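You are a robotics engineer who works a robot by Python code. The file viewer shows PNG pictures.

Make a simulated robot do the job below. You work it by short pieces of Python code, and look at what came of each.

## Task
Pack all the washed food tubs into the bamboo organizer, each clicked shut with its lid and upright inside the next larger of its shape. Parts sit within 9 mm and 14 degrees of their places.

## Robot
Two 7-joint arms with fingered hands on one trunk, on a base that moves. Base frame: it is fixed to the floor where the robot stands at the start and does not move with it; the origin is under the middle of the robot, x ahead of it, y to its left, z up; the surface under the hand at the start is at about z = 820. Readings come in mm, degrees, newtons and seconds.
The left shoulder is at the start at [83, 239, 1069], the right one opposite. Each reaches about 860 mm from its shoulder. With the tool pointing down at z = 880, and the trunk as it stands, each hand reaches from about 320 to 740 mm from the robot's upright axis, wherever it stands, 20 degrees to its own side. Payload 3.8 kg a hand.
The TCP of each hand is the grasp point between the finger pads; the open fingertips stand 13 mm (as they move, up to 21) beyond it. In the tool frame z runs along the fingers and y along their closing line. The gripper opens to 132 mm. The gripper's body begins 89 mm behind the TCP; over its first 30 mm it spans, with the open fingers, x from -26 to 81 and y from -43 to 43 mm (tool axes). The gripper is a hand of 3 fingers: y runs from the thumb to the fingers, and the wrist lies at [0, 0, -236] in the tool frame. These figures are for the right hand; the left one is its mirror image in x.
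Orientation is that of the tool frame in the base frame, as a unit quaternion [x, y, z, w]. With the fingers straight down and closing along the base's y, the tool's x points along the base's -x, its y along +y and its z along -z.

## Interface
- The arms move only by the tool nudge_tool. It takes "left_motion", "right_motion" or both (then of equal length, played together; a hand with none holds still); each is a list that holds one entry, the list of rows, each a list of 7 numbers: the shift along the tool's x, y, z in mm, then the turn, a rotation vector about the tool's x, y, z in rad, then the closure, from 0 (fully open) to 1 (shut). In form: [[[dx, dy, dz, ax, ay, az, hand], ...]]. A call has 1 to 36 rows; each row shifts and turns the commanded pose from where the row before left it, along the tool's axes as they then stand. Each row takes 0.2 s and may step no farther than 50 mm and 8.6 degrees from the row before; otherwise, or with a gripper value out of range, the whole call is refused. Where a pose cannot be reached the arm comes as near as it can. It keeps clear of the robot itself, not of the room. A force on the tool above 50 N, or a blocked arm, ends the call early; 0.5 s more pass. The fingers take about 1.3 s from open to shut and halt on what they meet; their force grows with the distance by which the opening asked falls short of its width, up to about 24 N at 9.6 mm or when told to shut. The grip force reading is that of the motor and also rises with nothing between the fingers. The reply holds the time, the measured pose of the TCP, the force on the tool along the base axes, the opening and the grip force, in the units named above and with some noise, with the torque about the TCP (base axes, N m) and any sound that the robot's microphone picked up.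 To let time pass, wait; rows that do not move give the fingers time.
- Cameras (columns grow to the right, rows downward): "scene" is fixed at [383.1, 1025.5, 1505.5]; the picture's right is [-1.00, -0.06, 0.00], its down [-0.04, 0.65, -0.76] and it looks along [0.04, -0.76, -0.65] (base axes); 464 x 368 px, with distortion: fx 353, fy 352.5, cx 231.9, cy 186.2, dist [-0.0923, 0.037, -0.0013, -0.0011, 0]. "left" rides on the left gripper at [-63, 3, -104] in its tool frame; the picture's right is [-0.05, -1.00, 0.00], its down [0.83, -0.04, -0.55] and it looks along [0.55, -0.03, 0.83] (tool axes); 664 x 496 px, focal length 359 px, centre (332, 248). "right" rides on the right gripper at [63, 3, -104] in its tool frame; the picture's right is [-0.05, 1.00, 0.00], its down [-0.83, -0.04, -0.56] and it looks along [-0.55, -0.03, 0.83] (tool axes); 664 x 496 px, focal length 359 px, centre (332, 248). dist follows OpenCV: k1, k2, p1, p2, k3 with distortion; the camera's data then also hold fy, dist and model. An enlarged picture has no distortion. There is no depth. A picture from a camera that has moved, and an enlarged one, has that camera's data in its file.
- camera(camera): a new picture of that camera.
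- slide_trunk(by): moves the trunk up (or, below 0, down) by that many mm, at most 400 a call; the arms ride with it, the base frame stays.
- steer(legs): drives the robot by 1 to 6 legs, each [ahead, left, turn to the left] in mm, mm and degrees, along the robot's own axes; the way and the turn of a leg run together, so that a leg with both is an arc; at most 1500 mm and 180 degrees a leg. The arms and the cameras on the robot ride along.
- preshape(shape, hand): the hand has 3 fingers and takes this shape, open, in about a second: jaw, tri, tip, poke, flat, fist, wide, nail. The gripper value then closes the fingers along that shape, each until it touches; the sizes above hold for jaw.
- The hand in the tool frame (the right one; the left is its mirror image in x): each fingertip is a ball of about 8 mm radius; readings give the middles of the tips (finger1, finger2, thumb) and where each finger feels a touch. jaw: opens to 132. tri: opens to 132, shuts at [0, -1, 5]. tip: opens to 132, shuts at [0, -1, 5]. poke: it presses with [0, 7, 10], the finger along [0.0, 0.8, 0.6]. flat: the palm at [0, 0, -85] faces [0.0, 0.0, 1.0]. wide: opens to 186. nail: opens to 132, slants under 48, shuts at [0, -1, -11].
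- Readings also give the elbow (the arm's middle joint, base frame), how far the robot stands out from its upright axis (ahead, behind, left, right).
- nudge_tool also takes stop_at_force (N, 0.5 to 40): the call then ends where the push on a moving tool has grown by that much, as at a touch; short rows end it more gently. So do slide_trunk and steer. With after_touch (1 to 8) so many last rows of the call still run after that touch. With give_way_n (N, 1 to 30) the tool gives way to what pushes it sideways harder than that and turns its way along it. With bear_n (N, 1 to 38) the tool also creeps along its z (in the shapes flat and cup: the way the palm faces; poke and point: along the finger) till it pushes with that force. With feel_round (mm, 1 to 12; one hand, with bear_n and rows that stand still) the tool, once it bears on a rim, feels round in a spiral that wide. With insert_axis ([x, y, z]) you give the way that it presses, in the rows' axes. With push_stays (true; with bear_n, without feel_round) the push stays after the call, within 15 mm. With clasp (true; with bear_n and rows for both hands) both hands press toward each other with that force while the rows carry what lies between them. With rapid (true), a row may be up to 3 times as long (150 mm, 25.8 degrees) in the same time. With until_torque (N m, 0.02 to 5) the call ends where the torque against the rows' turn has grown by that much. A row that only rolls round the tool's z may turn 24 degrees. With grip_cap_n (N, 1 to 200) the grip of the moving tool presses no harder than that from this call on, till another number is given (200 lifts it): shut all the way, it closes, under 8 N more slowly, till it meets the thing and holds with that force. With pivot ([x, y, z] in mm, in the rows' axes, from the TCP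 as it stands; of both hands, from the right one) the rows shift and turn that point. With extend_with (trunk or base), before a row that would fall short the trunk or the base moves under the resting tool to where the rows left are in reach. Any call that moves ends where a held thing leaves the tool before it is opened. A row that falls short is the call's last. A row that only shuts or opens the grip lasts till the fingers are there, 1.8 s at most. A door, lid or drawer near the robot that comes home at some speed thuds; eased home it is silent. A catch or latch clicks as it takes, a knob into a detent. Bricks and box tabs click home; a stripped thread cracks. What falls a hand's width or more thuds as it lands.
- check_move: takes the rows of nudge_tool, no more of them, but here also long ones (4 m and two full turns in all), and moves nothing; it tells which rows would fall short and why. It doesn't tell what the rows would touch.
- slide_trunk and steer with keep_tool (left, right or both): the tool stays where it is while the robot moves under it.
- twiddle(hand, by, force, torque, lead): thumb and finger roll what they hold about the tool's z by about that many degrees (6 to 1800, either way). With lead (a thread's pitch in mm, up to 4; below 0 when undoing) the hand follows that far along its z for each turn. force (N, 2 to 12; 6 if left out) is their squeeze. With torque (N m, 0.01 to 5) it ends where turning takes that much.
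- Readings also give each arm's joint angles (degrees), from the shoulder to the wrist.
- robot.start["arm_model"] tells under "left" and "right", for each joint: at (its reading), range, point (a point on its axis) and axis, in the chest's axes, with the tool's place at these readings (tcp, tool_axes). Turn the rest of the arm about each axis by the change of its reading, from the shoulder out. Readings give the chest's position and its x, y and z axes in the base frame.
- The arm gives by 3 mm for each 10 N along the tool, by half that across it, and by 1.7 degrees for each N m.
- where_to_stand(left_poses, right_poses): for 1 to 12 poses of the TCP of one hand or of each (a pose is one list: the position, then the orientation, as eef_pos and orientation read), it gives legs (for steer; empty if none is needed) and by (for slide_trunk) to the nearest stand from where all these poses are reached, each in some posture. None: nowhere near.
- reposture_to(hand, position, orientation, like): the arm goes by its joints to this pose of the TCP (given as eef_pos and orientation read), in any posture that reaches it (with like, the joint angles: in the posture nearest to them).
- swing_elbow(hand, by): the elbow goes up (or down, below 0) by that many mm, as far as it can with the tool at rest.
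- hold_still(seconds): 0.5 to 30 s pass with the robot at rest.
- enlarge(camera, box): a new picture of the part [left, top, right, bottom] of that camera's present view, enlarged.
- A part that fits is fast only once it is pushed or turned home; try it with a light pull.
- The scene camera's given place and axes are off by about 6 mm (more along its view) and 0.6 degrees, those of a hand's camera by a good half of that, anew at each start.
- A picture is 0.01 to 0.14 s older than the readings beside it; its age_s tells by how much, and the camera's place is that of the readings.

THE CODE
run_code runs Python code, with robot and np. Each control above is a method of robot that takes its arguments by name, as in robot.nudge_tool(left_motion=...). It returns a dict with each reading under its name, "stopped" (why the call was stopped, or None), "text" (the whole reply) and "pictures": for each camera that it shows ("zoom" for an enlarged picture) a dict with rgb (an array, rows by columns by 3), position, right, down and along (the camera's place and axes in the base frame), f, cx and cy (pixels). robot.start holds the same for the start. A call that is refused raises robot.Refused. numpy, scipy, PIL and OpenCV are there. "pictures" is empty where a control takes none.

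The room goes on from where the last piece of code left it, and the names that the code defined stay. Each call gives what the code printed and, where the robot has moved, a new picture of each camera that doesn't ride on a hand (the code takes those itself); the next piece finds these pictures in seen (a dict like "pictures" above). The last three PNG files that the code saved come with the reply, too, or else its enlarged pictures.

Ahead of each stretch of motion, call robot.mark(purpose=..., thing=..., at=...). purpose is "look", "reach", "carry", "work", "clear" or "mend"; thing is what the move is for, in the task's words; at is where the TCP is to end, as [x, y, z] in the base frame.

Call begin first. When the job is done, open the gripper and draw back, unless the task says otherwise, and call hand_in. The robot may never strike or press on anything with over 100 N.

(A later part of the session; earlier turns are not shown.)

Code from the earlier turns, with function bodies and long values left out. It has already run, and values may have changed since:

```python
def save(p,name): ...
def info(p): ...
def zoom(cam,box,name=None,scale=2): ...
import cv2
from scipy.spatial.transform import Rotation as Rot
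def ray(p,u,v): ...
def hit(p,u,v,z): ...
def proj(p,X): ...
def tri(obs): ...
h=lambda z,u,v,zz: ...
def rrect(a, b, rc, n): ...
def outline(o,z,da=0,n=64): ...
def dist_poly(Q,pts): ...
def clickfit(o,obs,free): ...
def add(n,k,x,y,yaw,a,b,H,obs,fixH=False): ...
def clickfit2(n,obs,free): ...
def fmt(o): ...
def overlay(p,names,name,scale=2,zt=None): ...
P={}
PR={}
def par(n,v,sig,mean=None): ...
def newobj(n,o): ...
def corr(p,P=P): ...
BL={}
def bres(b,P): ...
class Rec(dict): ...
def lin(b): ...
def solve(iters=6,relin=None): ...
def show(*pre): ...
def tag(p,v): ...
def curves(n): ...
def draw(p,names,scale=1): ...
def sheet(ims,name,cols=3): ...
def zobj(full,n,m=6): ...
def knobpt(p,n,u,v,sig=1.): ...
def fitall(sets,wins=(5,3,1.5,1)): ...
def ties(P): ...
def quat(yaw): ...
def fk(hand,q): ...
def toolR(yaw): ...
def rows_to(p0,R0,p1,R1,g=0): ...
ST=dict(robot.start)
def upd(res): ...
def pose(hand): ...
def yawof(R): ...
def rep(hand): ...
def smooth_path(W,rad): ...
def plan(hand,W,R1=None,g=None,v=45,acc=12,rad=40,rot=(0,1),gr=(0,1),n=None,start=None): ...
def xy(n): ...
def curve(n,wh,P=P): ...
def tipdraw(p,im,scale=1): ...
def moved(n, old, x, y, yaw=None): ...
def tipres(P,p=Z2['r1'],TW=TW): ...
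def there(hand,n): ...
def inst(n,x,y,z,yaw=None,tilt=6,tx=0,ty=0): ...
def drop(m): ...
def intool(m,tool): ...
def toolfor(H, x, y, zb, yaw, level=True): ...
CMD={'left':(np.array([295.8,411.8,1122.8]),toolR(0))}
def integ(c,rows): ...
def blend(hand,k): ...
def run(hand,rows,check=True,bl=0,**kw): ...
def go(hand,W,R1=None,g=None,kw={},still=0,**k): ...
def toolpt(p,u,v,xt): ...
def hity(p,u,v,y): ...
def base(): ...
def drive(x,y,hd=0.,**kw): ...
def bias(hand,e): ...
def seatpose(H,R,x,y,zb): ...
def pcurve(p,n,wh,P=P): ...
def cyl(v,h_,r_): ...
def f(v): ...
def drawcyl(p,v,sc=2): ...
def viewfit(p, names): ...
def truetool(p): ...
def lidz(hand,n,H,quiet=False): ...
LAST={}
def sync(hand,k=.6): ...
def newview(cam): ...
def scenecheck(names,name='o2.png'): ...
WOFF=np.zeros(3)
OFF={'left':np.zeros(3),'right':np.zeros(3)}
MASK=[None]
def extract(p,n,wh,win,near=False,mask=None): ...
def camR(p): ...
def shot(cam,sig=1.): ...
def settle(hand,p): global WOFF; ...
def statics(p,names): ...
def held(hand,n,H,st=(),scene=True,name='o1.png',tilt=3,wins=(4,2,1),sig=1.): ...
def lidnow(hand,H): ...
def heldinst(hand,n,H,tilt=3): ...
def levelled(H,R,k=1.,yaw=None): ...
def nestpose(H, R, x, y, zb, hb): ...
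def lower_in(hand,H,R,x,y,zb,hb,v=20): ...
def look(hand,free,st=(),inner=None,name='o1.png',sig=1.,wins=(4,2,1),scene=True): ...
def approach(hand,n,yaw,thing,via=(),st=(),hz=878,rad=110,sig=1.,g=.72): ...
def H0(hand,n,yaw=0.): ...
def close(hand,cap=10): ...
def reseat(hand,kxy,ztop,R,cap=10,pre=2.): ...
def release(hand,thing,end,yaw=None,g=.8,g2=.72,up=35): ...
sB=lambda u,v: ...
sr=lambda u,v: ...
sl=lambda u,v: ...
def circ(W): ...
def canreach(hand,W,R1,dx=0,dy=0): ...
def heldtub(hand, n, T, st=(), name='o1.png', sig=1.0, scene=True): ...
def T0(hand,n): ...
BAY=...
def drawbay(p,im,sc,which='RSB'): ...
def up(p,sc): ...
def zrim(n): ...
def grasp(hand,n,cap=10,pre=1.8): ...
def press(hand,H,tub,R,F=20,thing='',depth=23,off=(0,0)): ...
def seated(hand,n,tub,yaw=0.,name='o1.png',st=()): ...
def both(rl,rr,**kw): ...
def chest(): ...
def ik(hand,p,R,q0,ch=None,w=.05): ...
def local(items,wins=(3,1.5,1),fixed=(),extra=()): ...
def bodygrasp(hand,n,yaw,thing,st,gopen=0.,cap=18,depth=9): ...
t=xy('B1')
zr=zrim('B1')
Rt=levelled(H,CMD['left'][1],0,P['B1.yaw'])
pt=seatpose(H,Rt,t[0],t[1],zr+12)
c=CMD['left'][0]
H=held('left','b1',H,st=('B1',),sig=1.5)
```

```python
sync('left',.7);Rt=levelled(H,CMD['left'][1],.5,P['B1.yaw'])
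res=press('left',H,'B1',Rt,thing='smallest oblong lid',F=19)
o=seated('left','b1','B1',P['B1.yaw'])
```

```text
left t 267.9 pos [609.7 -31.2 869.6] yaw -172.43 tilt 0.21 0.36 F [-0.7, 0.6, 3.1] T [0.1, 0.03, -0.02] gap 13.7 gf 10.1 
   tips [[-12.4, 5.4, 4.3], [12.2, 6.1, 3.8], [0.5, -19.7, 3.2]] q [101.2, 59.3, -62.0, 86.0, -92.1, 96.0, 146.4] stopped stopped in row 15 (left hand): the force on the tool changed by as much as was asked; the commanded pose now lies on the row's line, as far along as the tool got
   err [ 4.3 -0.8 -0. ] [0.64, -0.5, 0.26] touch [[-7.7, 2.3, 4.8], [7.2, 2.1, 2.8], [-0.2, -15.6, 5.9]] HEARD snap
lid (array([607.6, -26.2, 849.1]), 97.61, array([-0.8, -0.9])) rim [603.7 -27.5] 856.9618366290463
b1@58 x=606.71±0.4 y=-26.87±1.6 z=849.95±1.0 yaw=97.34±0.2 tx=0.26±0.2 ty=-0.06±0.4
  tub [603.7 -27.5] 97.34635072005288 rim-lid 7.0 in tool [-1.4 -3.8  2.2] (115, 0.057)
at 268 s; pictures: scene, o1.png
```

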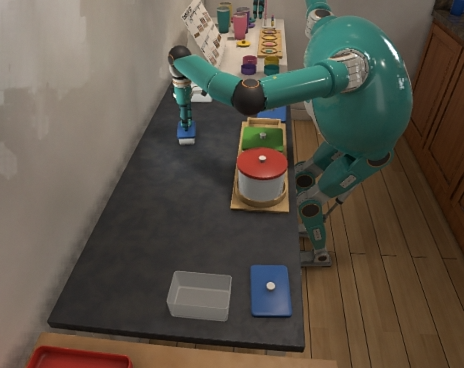

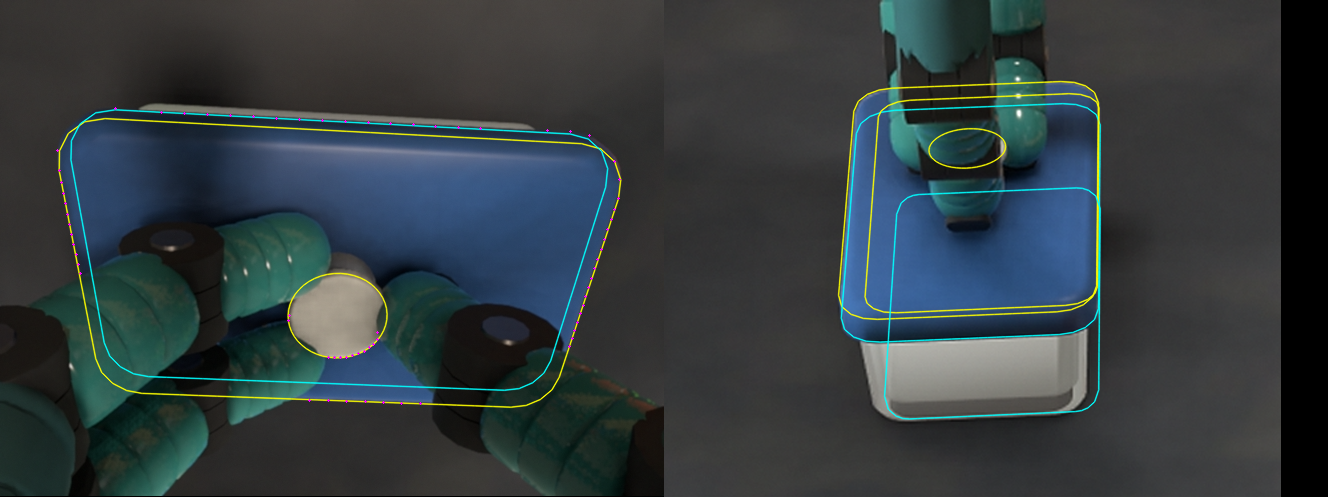

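```python
import inspect
print(OFF,WOFF,base(),BAY)
from PIL import Image
s=robot.camera(camera='scene')['pictures']['scene']
Image.fromarray(s['rgb']).resize((1392,1104),Image.BICUBIC).save('s.png')
s=robot.camera(camera='left')['pictures']['left']
Image.fromarray(s['rgb']).save('l.png')
```

```text
{'left': array([-1.1,  0.8,  0.5]), 'right': array([-0.4, -0.5, -0. ])} [-4.6  2.8  1.3] [  29.2 -234.5    0.2] {'R': {'k': 'c', 'x': 349.3, 'y': 261.8, 'yaw': 0, 'a': 73, 'b': 73, 'rc': 0}, 'S': {'k': 'r', 'x': 343.7, 'y': 117.7, 'yaw': -2.1, 'a': 66.5, 'b': 66, 'rc': 0.6}, 'B': {'k': 'r', 'x': 337.6, 'y': -32.6, 'yaw': -2.1, 'a': 60.3, 'b': 81.8, 'rc': 0.6}}
at 268 s; pictures: s.png, l.png
```

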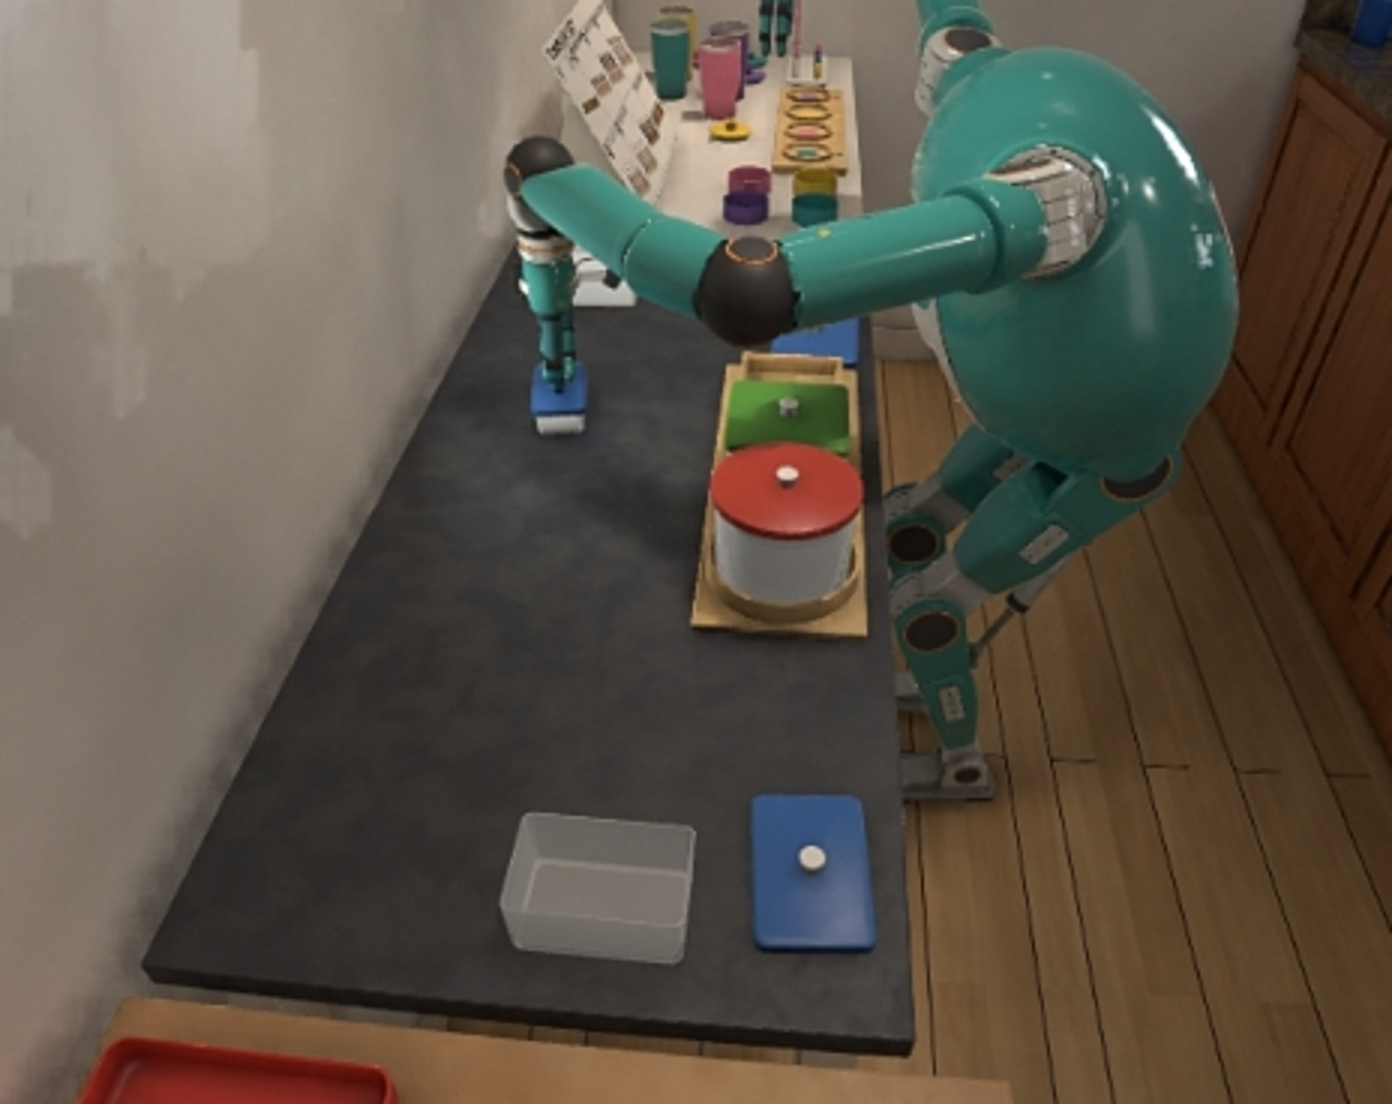

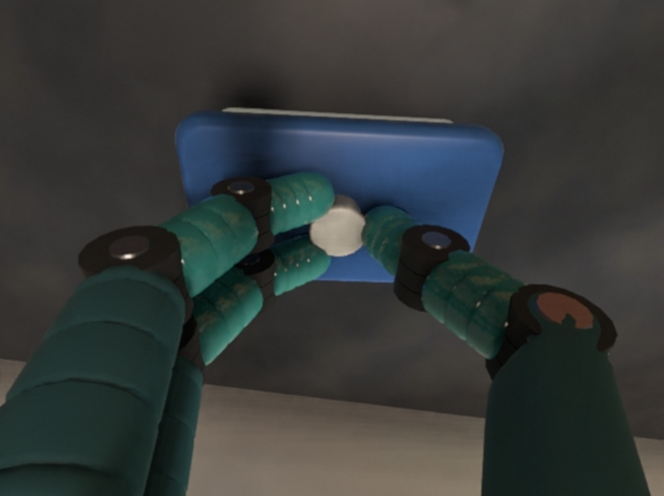

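```python
H=o['H'];sync('left');hb=P['B1.H']-7
robot.mark(purpose='carry',thing='smallest oblong tub, shut, into the middle oblong tub',at=[478.,626.,873.])
c=CMD['left'][0]
go('left',[c+[0,0,14],[c[0]-8,c[1]+10,945]],None,acc=5,v=24,rad=20,still=2)
p=shot('left');s=robot.enlarge(camera='scene',box=[140,80,240,160])['pictures']['zoom']
Image.fromarray(s['rgb']).save('s.png')
print(ST['left_fingertips'],ST['left_grip_force'])
```

```text
left t 269.8 pos [601.2 -21.7 945.2] yaw -172.43 tilt -0.34 -0.14 F [0.1, 0.2, -1.2] T [0.0, -0.01, 0.01] gap 12.8 gf 10.3 
   tips [[-12.4, 5.4, 4.3], [12.2, 6.1, 3.8], [0.5, -19.7, 3.2]] q [107.2, 62.0, -58.8, 85.6, -86.9, 103.5, 146.0] stopped None
   err [ 1.9 -1.3  0.2] [0.14, 0.04, 0.26] touch [[-7.5, 1.0, 5.2], [7.6, 2.1, 2.8], [0.2, -13.2, 3.8]] HEARD None
[[-12.4, 5.4, 4.3], [12.2, 6.1, 3.8], [0.5, -19.7, 3.2]] 10.3
at 270 s; pictures: scene, s.png
```

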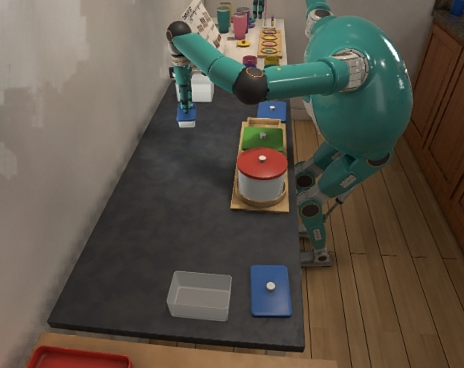

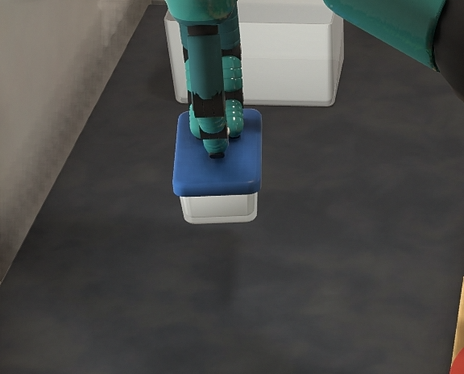

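```python
drive(30,-40)
Rt=levelled(H,CMD['left'][1],.5,P['B2.yaw'])
print(np.degrees(Rot.from_matrix(Rt@CMD['left'][1].T).as_rotvec()))
t=xy('B2');ph=nestpose(H,Rt,*t,zrim('B2')+12+hb,hb);print(ph)
go('left',[[ph[0]+25,ph[1]-90,952],ph],Rt,acc=8,v=40,rad=80,rot=(0,.92),still=1)
H=held('left','b1',H,st=('B2','b2'),sig=3)
```

```text
base [ 33.3 -38.8   0.4] stopped None heard None L [600.3 173.6 945.1] R [ 359.2 -451.  1088.6] chest [72.4, -39.4, 1078.7]
[  -0.1   -0.3 -100.1]
[474.2 624.2 939.1]
left t 276.6 pos [475.6 622.8 941.3] yaw 87.73 tilt -0.16 0.17 F [0.2, 0.1, -0.6] T [-0.03, -0.03, 0.0] gap 12.0 gf 9.5 
   tips [[-12.4, 5.4, 4.3], [11.3, 6.9, 5.2], [0.2, -19.9, 2.0]] q [79.3, 102.5, -52.0, 60.0, -79.0, 95.3, -20.5] stopped None
   err [ 1.4 -1.4  2.2] [0.08, 0.08, 0.44] touch [[-8.6, 1.8, 4.5], [7.8, 2.0, 5.0], [0.6, -13.5, 4.7]] HEARD None
t 276.6 (235, 0.07) b1@59 x=477.01±0.2 y=622.50±0.2 z=919.15±0.3 yaw=-4.14±0.3 tx=1.33±0.4 ty=4.77±0.3
   in tool [-0.87, -3.32, 3.54] tips [[-12.4, 5.4, 4.3], [11.3, 6.9, 5.2], [0.2, -19.9, 2.0]] gf 9.5 true-cmd [-0.6 -2.5  1.6] WOFF [-1.3  3.9  0.4]
at 277 s; pictures: scene, o1.png
```

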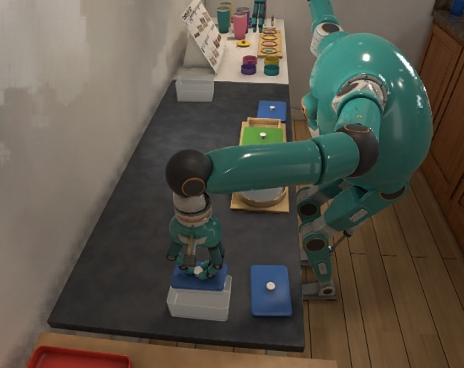

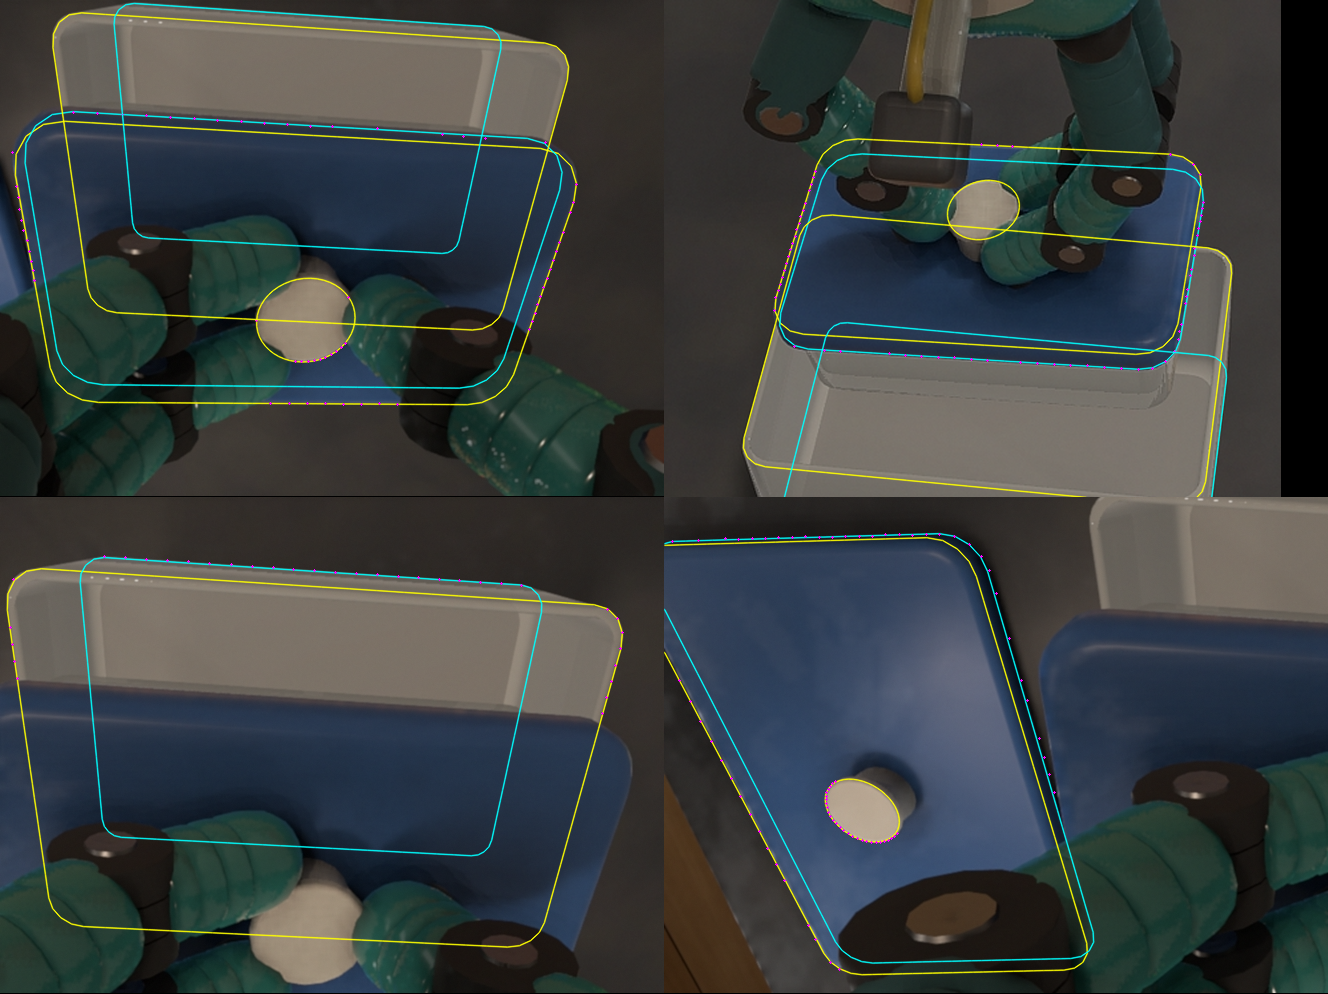

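```python
sync('left',.8)
Rt=levelled(H,CMD['left'][1],.85,P['B2.yaw'])
print(np.degrees(Rot.from_matrix(Rt@CMD['left'][1].T).as_rotvec()))
zb=P['ZT']+3+hb
res=lower_in('left',H,Rt,*xy('B2'),zb,hb)
H=held('left','b1',H,st=('B2','b2'),sig=1)
```

```text
[-1.  -4.   1.6]
left t 278.3 pos [477.1 626.6 882.3] yaw 89.04 tilt 3.88 -0.52 F [0.4, 0.1, 0.0] T [0.01, 0.01, -0.01] gap 12.0 gf 9.8 
   tips [[-12.4, 5.4, 4.3], [11.3, 6.9, 5.2], [0.2, -19.9, 2.0]] q [69.1, 105.1, -55.6, 64.9, -69.5, 79.9, -20.2] stopped None
   err [2.3 1.9 2. ] [0.37, 0.04, 0.11] touch [[-8.2, 2.4, 3.9], [8.2, 2.6, 5.0], [0.8, -13.2, 5.3]] HEARD None
left t 279.9 pos [476.8 626.4 875.5] yaw 89.04 tilt 3.88 -0.52 F [-1.0, 0.8, 0.7] T [-0.02, -0.03, -0.01] gap 12.0 gf 10.1 
   tips [[-12.4, 5.4, 4.3], [12.0, 6.9, 3.6], [0.2, -19.9, 2.0]] q [68.4, 104.8, -55.8, 64.9, -69.3, 78.9, -20.2] stopped stopped in row 5 (left hand): the force on the tool changed by as much as was asked; the commanded pose now lies on the row's line, as far along as the tool got
   err [2.  1.7 0. ] [0.37, 0.04, 0.11] touch [[-7.0, 1.5, 3.4], [7.7, 3.5, 5.1], [1.0, -13.4, 4.6]] HEARD None
lid at (array([478.2, 626.3, 853.6]), -2.83, array([ 0.8, -0.5])) expected z 852.9618366290463
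t 279.9 (168, 0.115) b1@60 x=478.61±0.2 y=625.54±0.2 z=853.01±0.3 yaw=-2.91±0.3 tx=0.78±0.4 ty=-0.18±0.4
   in tool [-0.13, -3.26, 3.45] tips [[-12.4, 5.4, 4.3], [12.0, 6.9, 3.6], [0.2, -19.9, 2.0]] gf 10.1 true-cmd [ 0.3  0.7 -1.2] WOFF [-0.5  2.8 -0. ]
at 280 s; pictures: scene, o1.png
```

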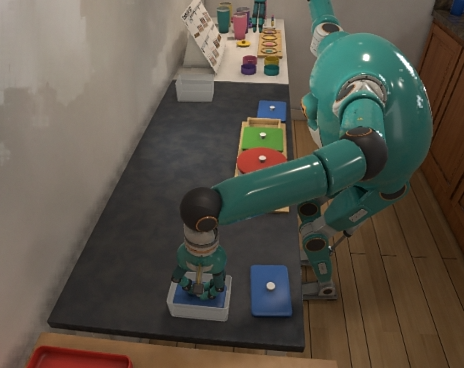

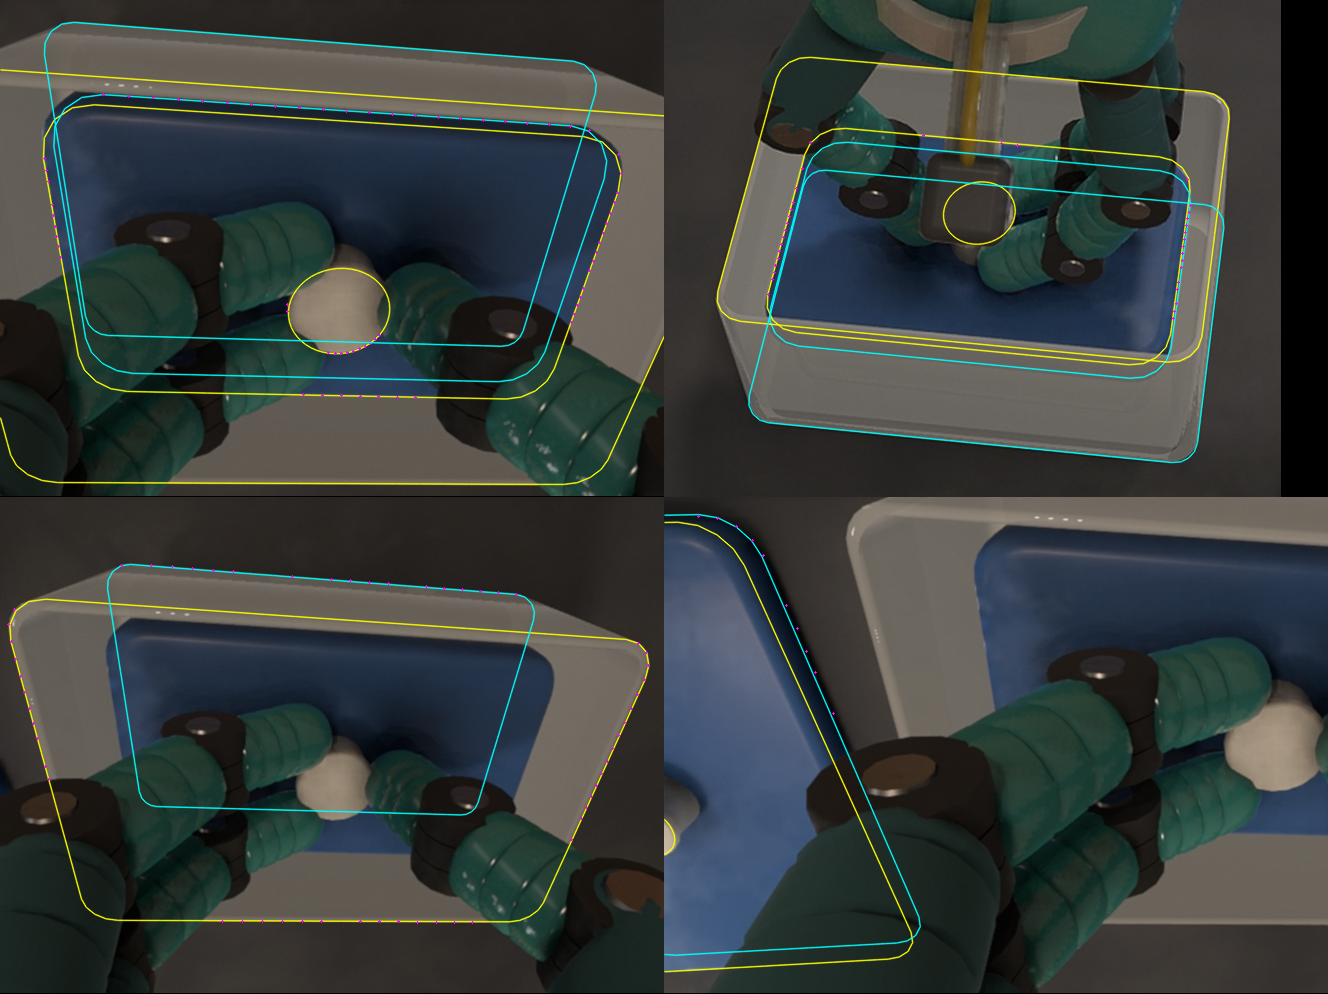

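```python
release('left','smallest oblong tub',[458.,622.,930.],89.,g=.78,g2=.72,up=30)
p=look('left',['B2'],st=('b2',),inner=('b1',853.,-2.9),sig=1.5)
```

```text
left t 282.2 pos [476.8 625.3 877.7] yaw 89.12 tilt 3.64 -0.43 F [-2.6, -0.8, 5.0] T [0.09, 0.17, 0.02] gap 29.6 gf 0.1 
   tips [[-11.3, 24.0, 5.7], [12.2, 23.0, 6.7], [0.0, -24.1, 3.1]] q [68.7, 104.8, -55.7, 64.8, -69.7, 79.6, -20.1] stopped None
   err [2.  0.6 2.2] [0.45, 0.28, 0.19] touch [[-12.5, 23.7, 15.4], None, None] HEARD None
left t 283.7 pos [460.  622.8 929.5] yaw 89.03 tilt 0.08 0.08 F [-0.4, -0.5, -0.2] T [0.02, 0.02, 0.01] gap 36.9 gf 0.1 
   tips [[-12.0, 25.2, 5.6], [11.7, 27.6, 6.3], [0.5, -28.0, 3.5]] q [73.5, 106.3, -51.9, 64.4, -74.2, 91.1, -18.9] stopped None
   err [ 2.   0.8 -0.5] [0.08, -0.08, 0.03] touch None HEARD None
(291, 0.092) WOFF [-1.2  3.1 -0.1] true-cmd [ 0.4  0.4 -0.8]
   B2 [477.95, 625.71, -2.99] moved [-0.   0.1 -0.1] sd 0.11 0.15
   inner [-1.   0.5] z 852.6 yaw -3.5
at 284 s; pictures: scene, o1.png
```

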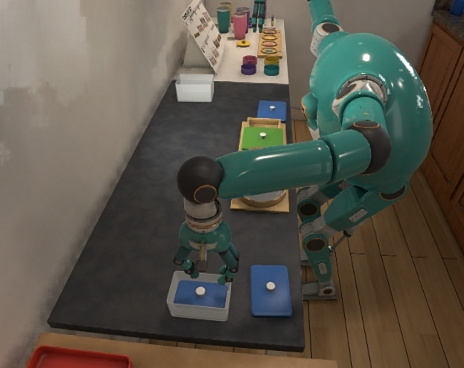

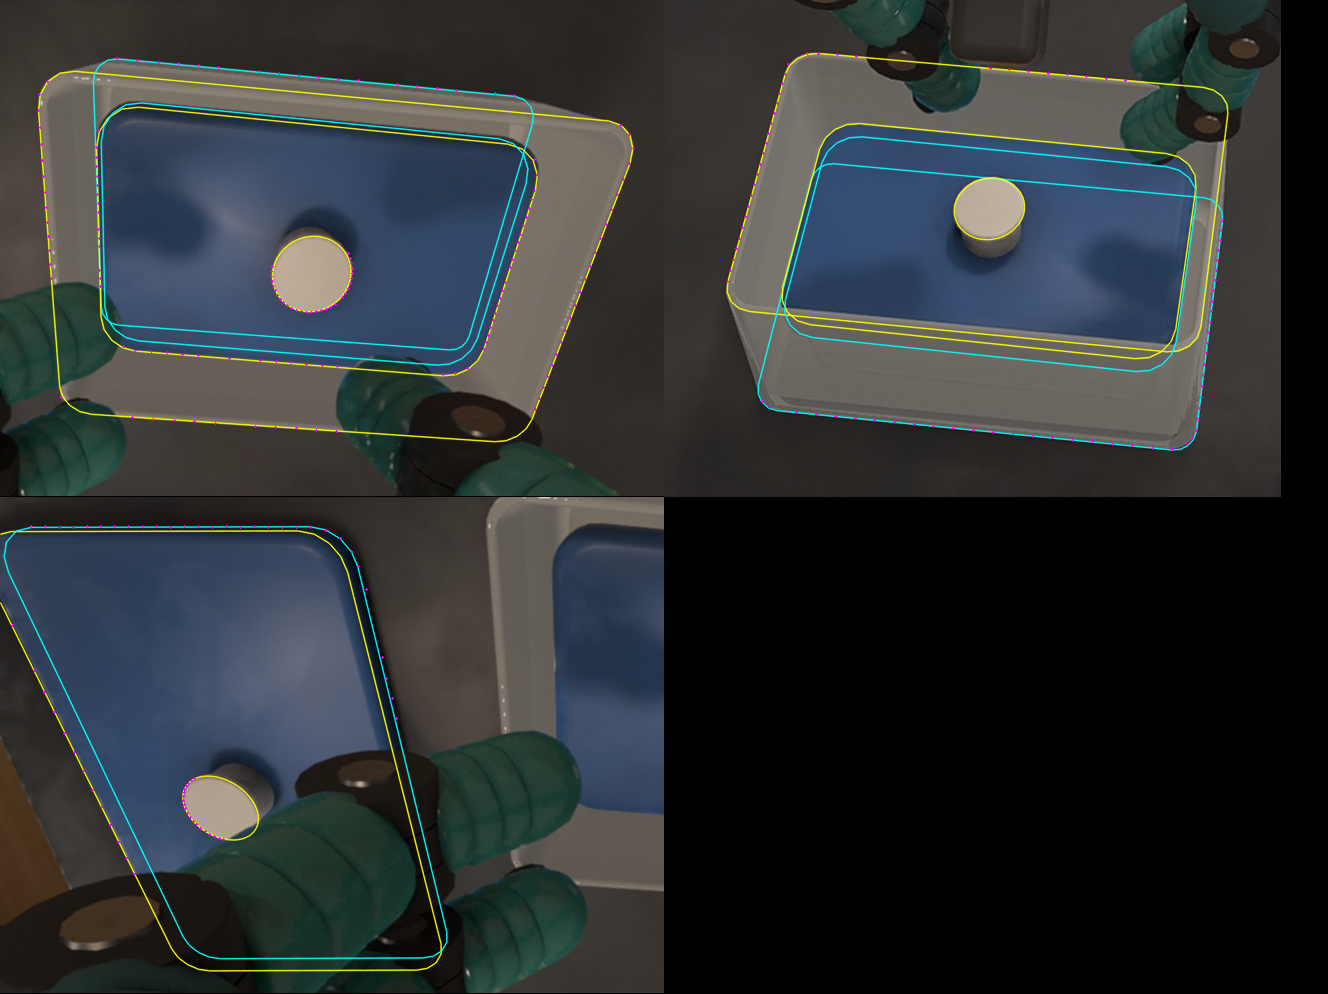

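```python
t=xy('B3');zr=zrim('B3');print(ST['right_joint_angles'] if 'right_joint_angles' in ST else [k for k in ST])
W=[[t[0]-20,t[1]-8,zr+95],[t[0],t[1],zr+42]]
print(canreach('right',W,-0.2))
for yw in (87.9,-92.1):
    rows=plan('right',W+[[*t,zr-9]],-.2,start=CMD['right'],v=150,acc=150)
    c=integ(CMD['right'],rows);r2=plan('right',[[*t,zr+45],[337.6,-32.6,zr+45],[337.6,-32.6,zr]],yw,start=c,v=60,acc=60,rad=5)
    print(len(rows+r2),yw,robot.check_move(right_motion=[rows+r2])['text'][:400])
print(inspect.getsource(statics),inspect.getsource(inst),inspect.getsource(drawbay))
```

```text
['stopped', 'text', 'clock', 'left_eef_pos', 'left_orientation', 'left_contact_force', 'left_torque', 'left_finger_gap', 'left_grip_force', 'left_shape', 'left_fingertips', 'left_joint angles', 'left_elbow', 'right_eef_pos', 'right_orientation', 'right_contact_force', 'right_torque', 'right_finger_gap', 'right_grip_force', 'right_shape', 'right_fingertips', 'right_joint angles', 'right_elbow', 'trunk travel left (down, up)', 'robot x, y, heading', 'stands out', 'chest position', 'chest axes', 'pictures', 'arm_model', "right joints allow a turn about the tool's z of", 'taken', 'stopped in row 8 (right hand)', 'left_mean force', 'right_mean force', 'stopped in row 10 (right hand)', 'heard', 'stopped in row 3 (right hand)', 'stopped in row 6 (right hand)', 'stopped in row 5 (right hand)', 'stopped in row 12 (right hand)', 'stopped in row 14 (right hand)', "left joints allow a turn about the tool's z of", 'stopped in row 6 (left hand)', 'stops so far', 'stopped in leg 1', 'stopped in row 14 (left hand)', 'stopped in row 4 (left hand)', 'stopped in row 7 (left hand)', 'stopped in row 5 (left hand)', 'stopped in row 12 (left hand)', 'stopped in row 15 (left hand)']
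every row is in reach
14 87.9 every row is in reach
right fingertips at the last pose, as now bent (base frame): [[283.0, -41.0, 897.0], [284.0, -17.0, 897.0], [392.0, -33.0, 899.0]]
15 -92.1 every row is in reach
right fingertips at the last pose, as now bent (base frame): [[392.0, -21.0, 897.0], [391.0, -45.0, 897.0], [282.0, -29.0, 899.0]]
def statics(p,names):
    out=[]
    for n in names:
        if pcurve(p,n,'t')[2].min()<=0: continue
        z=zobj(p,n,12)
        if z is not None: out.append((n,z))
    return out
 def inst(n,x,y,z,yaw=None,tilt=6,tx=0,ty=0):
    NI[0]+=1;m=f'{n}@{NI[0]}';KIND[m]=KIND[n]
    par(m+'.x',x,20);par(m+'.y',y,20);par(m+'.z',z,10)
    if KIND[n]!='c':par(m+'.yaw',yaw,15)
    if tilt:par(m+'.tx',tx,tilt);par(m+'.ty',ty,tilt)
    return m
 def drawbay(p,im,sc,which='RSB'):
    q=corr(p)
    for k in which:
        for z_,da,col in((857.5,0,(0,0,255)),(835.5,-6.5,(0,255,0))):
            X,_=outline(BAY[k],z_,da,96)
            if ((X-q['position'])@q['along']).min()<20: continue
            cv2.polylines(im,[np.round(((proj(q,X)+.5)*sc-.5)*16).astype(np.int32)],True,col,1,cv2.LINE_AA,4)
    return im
at 284 s; pictures: scene
```

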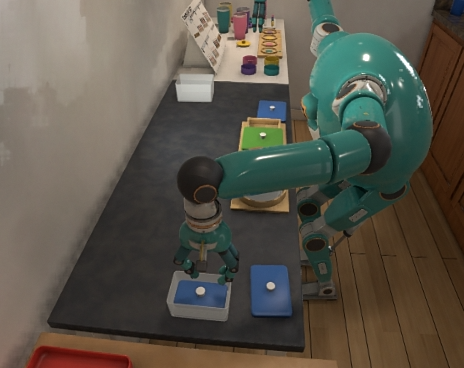

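```python
robot.mark(purpose='reach',thing='large oblong tub',at=[float(t[0]),float(t[1]),float(zr-9)])
go('right',W,-0.2,0.,acc=10,v=42,rad=60,rot=(0,.9),gr=(0,.8),still=1)
p=look('right',[],st=('B3',),sig=3,name='o1.png')
print(ST['right_joint angles'])
scenecheck(['B3','b3'])
```

```text
right t 286.3 pos [ 615.8 -341.1  946. ] yaw -0.12 tilt 0.23 -0.23 F [-0.3, -1.4, -0.8] T [0.03, -0.02, 0.01] gap 132.0 gf 0.1 
   tips [[12.6, 73.8, 6.7], [-11.6, 74.8, 6.1], [-0.5, -76.2, 4.0]] q [110.5, 72.0, -67.9, 80.7, 96.9, -98.6, -54.6] stopped None
   err [-0.9  1.4  1. ] [-0.23, -0.23, 0.09] touch None HEARD None
(62, 0.041) WOFF [ 0.7  0.4 -1. ] true-cmd [0.9 2.8 0.5]
[110.5, 72.0, -67.9, 80.7, 96.9, -98.6, -54.6]
B3 scene edges 90 median off 0.12; b3 scene edges 99 median off 0.14;
at 286 s; pictures: scene, o1.png, o2.png
```

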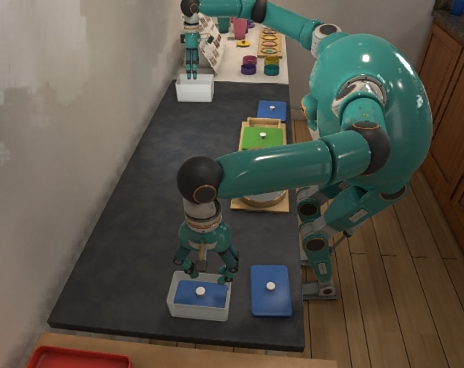

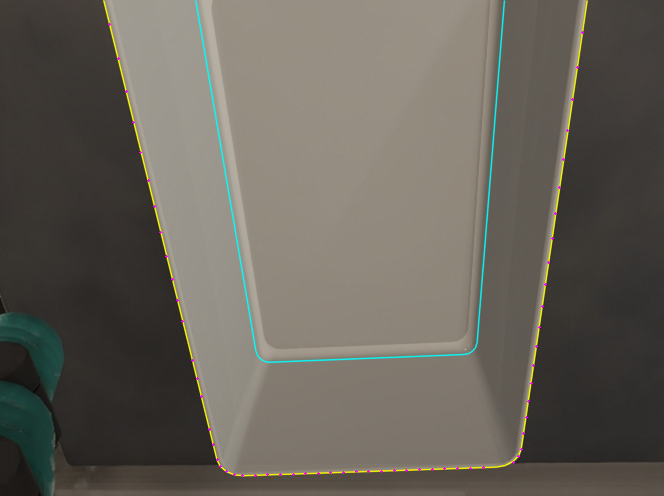

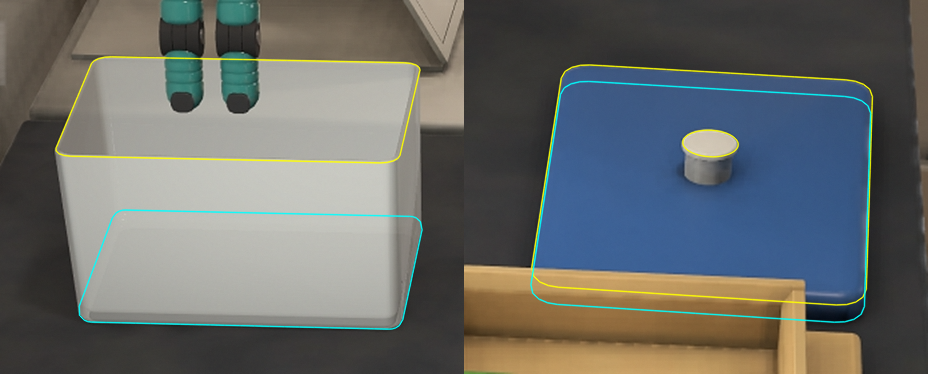

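```python
sync('right',.8);t=xy('B3')
res=go('right',[[*t,zr+14],[*t,zr-9]],None,acc=4,v=7,rad=3,kw=dict(stop_at_force=5))
if res['stopped']: raise RuntimeError('touched')
close('right',18)
T=T0('right','B3');T=heldtub('right','B3',T,st=())
```

```text
right t 288.8 pos [ 615.5 -342.4  894.1] yaw -0.12 tilt 0.23 -0.23 F [0.4, -0.7, 0.3] T [-0.02, 0.02, 0.0] gap 132.0 gf 0.0 
   tips [[12.6, 73.8, 6.7], [-11.6, 74.8, 6.1], [-0.5, -76.2, 4.0]] q [104.7, 72.2, -68.2, 83.5, 94.8, -93.0, -53.8] stopped None
   err [-1.2  0.1  0.1] [-0.23, -0.23, 0.09] touch None HEARD None
right t 291.6 pos [ 614.9 -343.5  894.7] yaw -0.11 tilt 0.23 -0.11 F [0.9, -0.3, -0.4] T [0.0, 0.03, 0.0] gap 96.0 gf 18.2 
   tips [[12.1, 55.3, 4.9], [-12.3, 55.1, 4.8], [-0.8, -58.8, 4.7]] q [104.7, 72.3, -68.2, 83.4, 94.8, -93.0, -53.9] stopped None
   err [-1.8 -1.   0.7] [-0.11, -0.23, 0.09] touch [[10.9, 50.7, 5.5], [-12.2, 49.6, 4.9], [0.4, -53.7, 0.1]] HEARD None
t 291.6 (137, 0.047) B3@62 x=616.87±0.2 y=-344.83±0.9 z=823.05±0.4 yaw=0.05±0.2 tx=0.16±0.2 ty=0.02±0.2
   in tool [-0.57, -2.2, 52.81] tips [[12.1, 55.3, 4.9], [-12.3, 55.1, 4.8], [-0.8, -58.8, 4.7]] gf 18.2 true-cmd [-0.6 -0.  -0.1] WOFF [ 0.2  0.2 -1.1]
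at 292 s; pictures: scene, o1.png
```

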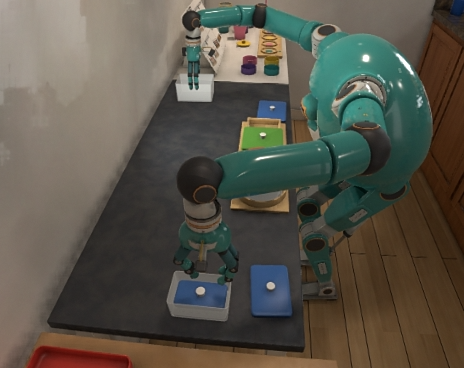

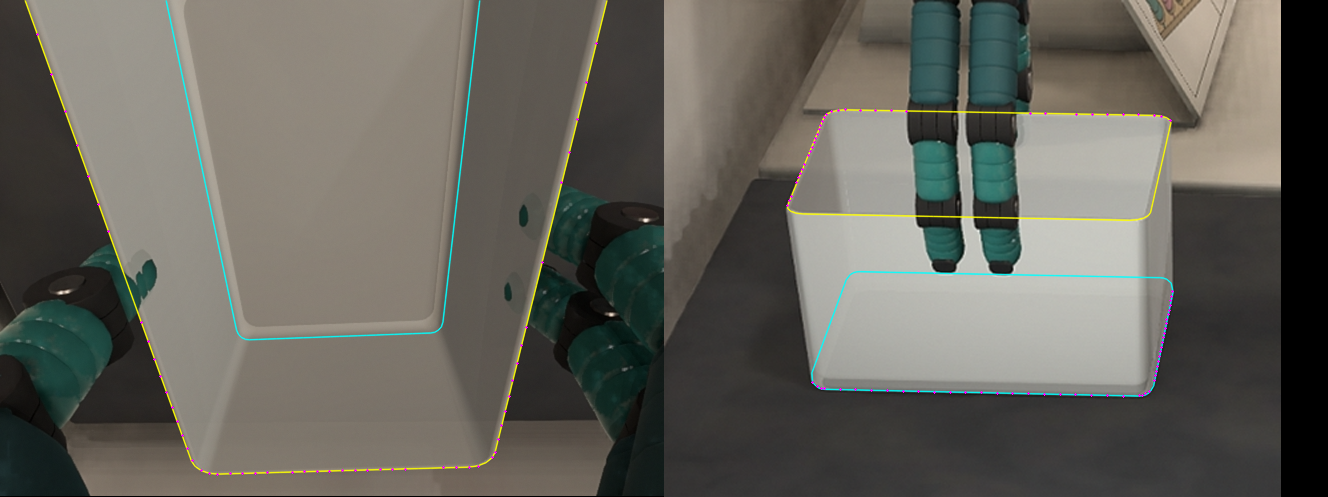

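```python
ZF=835.5;t=np.array([BAY['B']['x'],BAY['B']['y']])
robot.mark(purpose='carry',thing='large oblong tub into its bay',at=[float(t[0]),float(t[1]),906.])
Rt=levelled(T,CMD['right'][1],1.,87.9);ph=seatpose(T,Rt,*t,869);c=CMD['right'][0];print(ph)
go('right',[[c[0]-4,c[1]+4,c[2]+62],[ph[0]+30,ph[1]-45,ph[2]+14],ph],Rt,acc=7,v=32,rad=45,rot=(.1,.8),still=2)
T=heldtub('right','B3',T,st=(),sig=2,name=None)
p=LAST['right'];im=np.ascontiguousarray(cv2.resize(p['rgb'],None,fx=2,fy=2,interpolation=cv2.INTER_CUBIC));Image.fromarray(drawbay(p,im,2)).save('o1.png')
s=robot.enlarge(camera='scene',box=[220,80,310,152])['pictures']['zoom']
Image.fromarray(s['rgb']).resize((928,742),Image.BICUBIC).save('s.png')
```

```text
[335.1 -33.3 939.8]
right t 295.9 pos [334.  -32.5 940.4] yaw 87.73 tilt 0.49 0.31 F [-0.8, 0.6, -2.1] T [0.02, 0.02, 0.0] gap 95.9 gf 18.2 
   tips [[12.1, 55.3, 4.9], [-12.3, 55.1, 4.8], [0.1, -59.9, 3.4]] q [119.6, 38.6, -63.8, 126.7, 103.5, -95.2, -61.7] stopped None
   err [-1.1  0.8  0.6] [0.08, -0.21, -0.0] touch [[11.4, 50.4, 5.4], [-12.6, 49.7, 4.7], [0.0, -53.4, 0.6]] HEARD None
t 295.9 (56, 0.059) B3@63 x=336.91±0.7 y=-30.31±4.1 z=868.87±1.9 yaw=88.10±0.6 tx=0.22±1.0 ty=-0.30±0.5
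   in tool [0.22, -2.12, 52.82] tips [[12.1, 55.3, 4.9], [-12.3, 55.1, 4.8], [0.1, -59.9, 3.4]] gf 18.2 true-cmd [-0.8  3.  -0.1] WOFF [ 0.1 -0.  -0.6]
at 296 s; pictures: scene, o1.png, s.png
```

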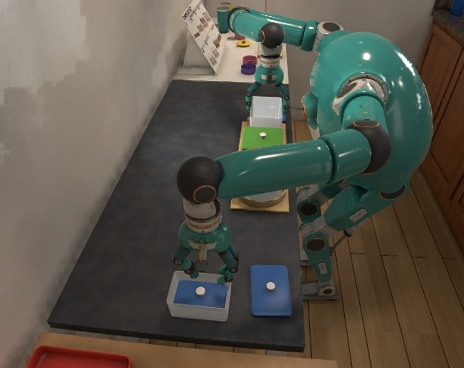

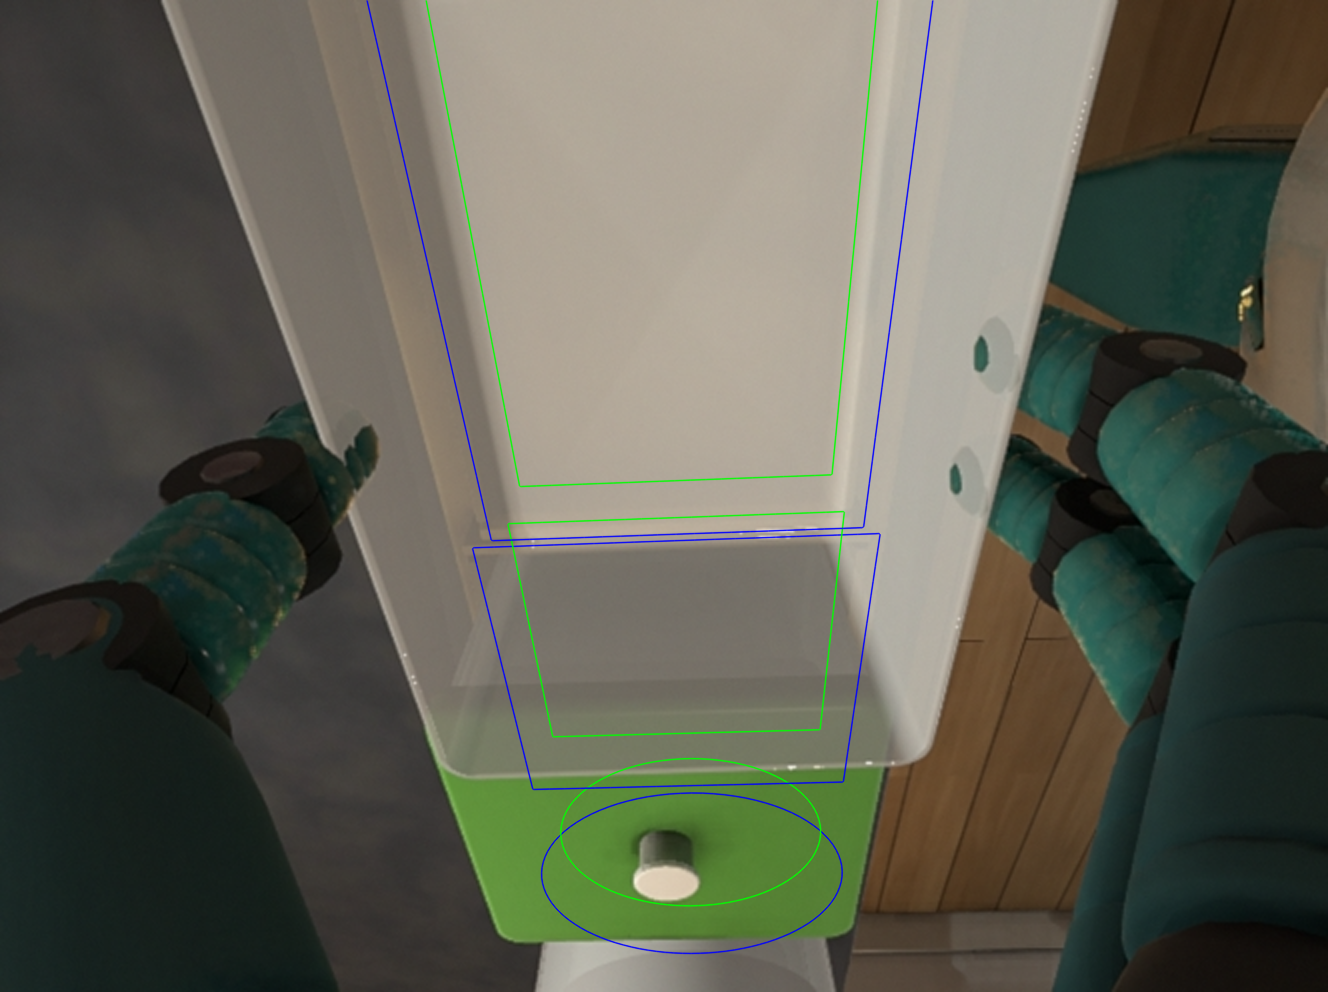

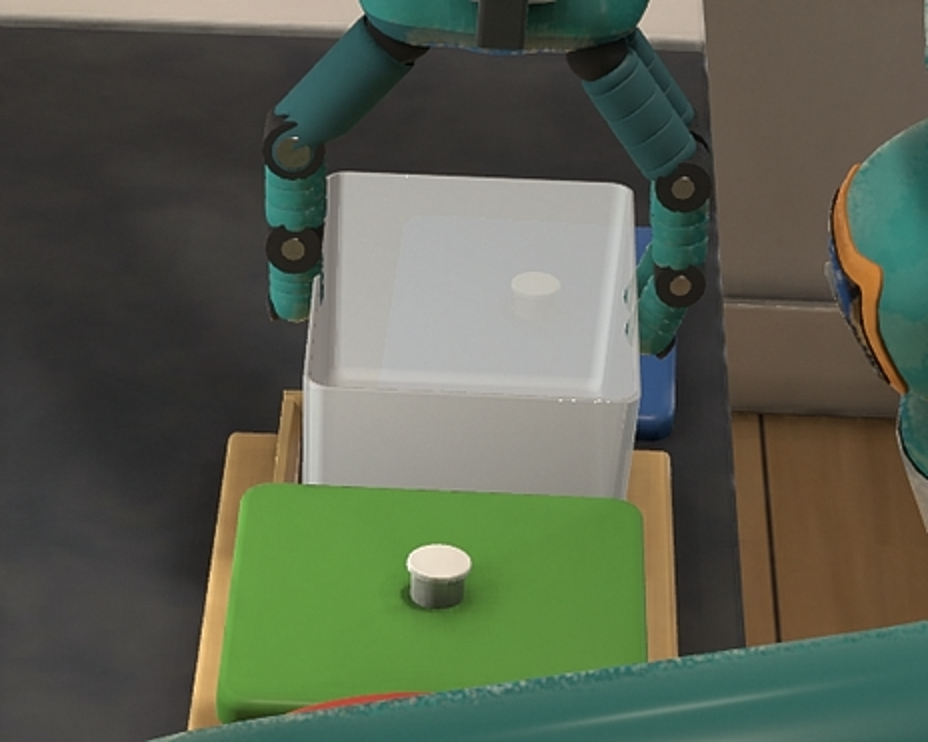

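```python
ms=inst('s3',*xy('S3'),zrim('S3')-7,P['S3.yaw'],tilt=0)
for k_,s_ in(('x',1.5),('y',1.5),('z',.5),('yaw',1.)): PR[f'{ms}.{k_}']=(P[f'{ms}.{k_}'],s_)
s_=shot('scene');zs=zobj(s_,ms,6);print(local([(ms,zs,'tk')]));show(ms);im1=draw(zs,[ms],1.33);BL.clear()
p=shot('right',3);zh=zobj(p,ms,8);m=heldinst('right','B3',T,1);zt=zobj(p,m,20);zs2=zobj(s_,m,8);MASK[0]=[m]
print(local([(ms,zh,'tk'),(m,zt),(m,zs2,'t')],(4,2,1),fixed=(ms,)));MASK[0]=None;settle('right',p);show(m);T2=intool(m,p['tool'])
print(T2[0],'true-cmd',p['tool'][0]-CMD['right'][0],WOFF)
sheet([im1,draw(zh,[ms]),draw(zt,[m]),draw(zs2,[m],1.33)],'o1.png',2);drop(m);BL.clear()
```

```text
(81, 0.126)
s3@64 x=345.54±0.1 y=117.55±0.7 z=912.35±0.4 yaw=-2.03±0.2
(131, 0.041)
B3@65 x=333.33±0.3 y=-28.52±1.4 z=869.58±0.6 yaw=88.00±0.3 tx=0.09±0.6 ty=-0.40±0.3
[-1.6 -1.9 52.4] true-cmd [-4.2  3.   0.1] [-3.4 -0.1 -0.4]
at 296 s; pictures: o1.png
```

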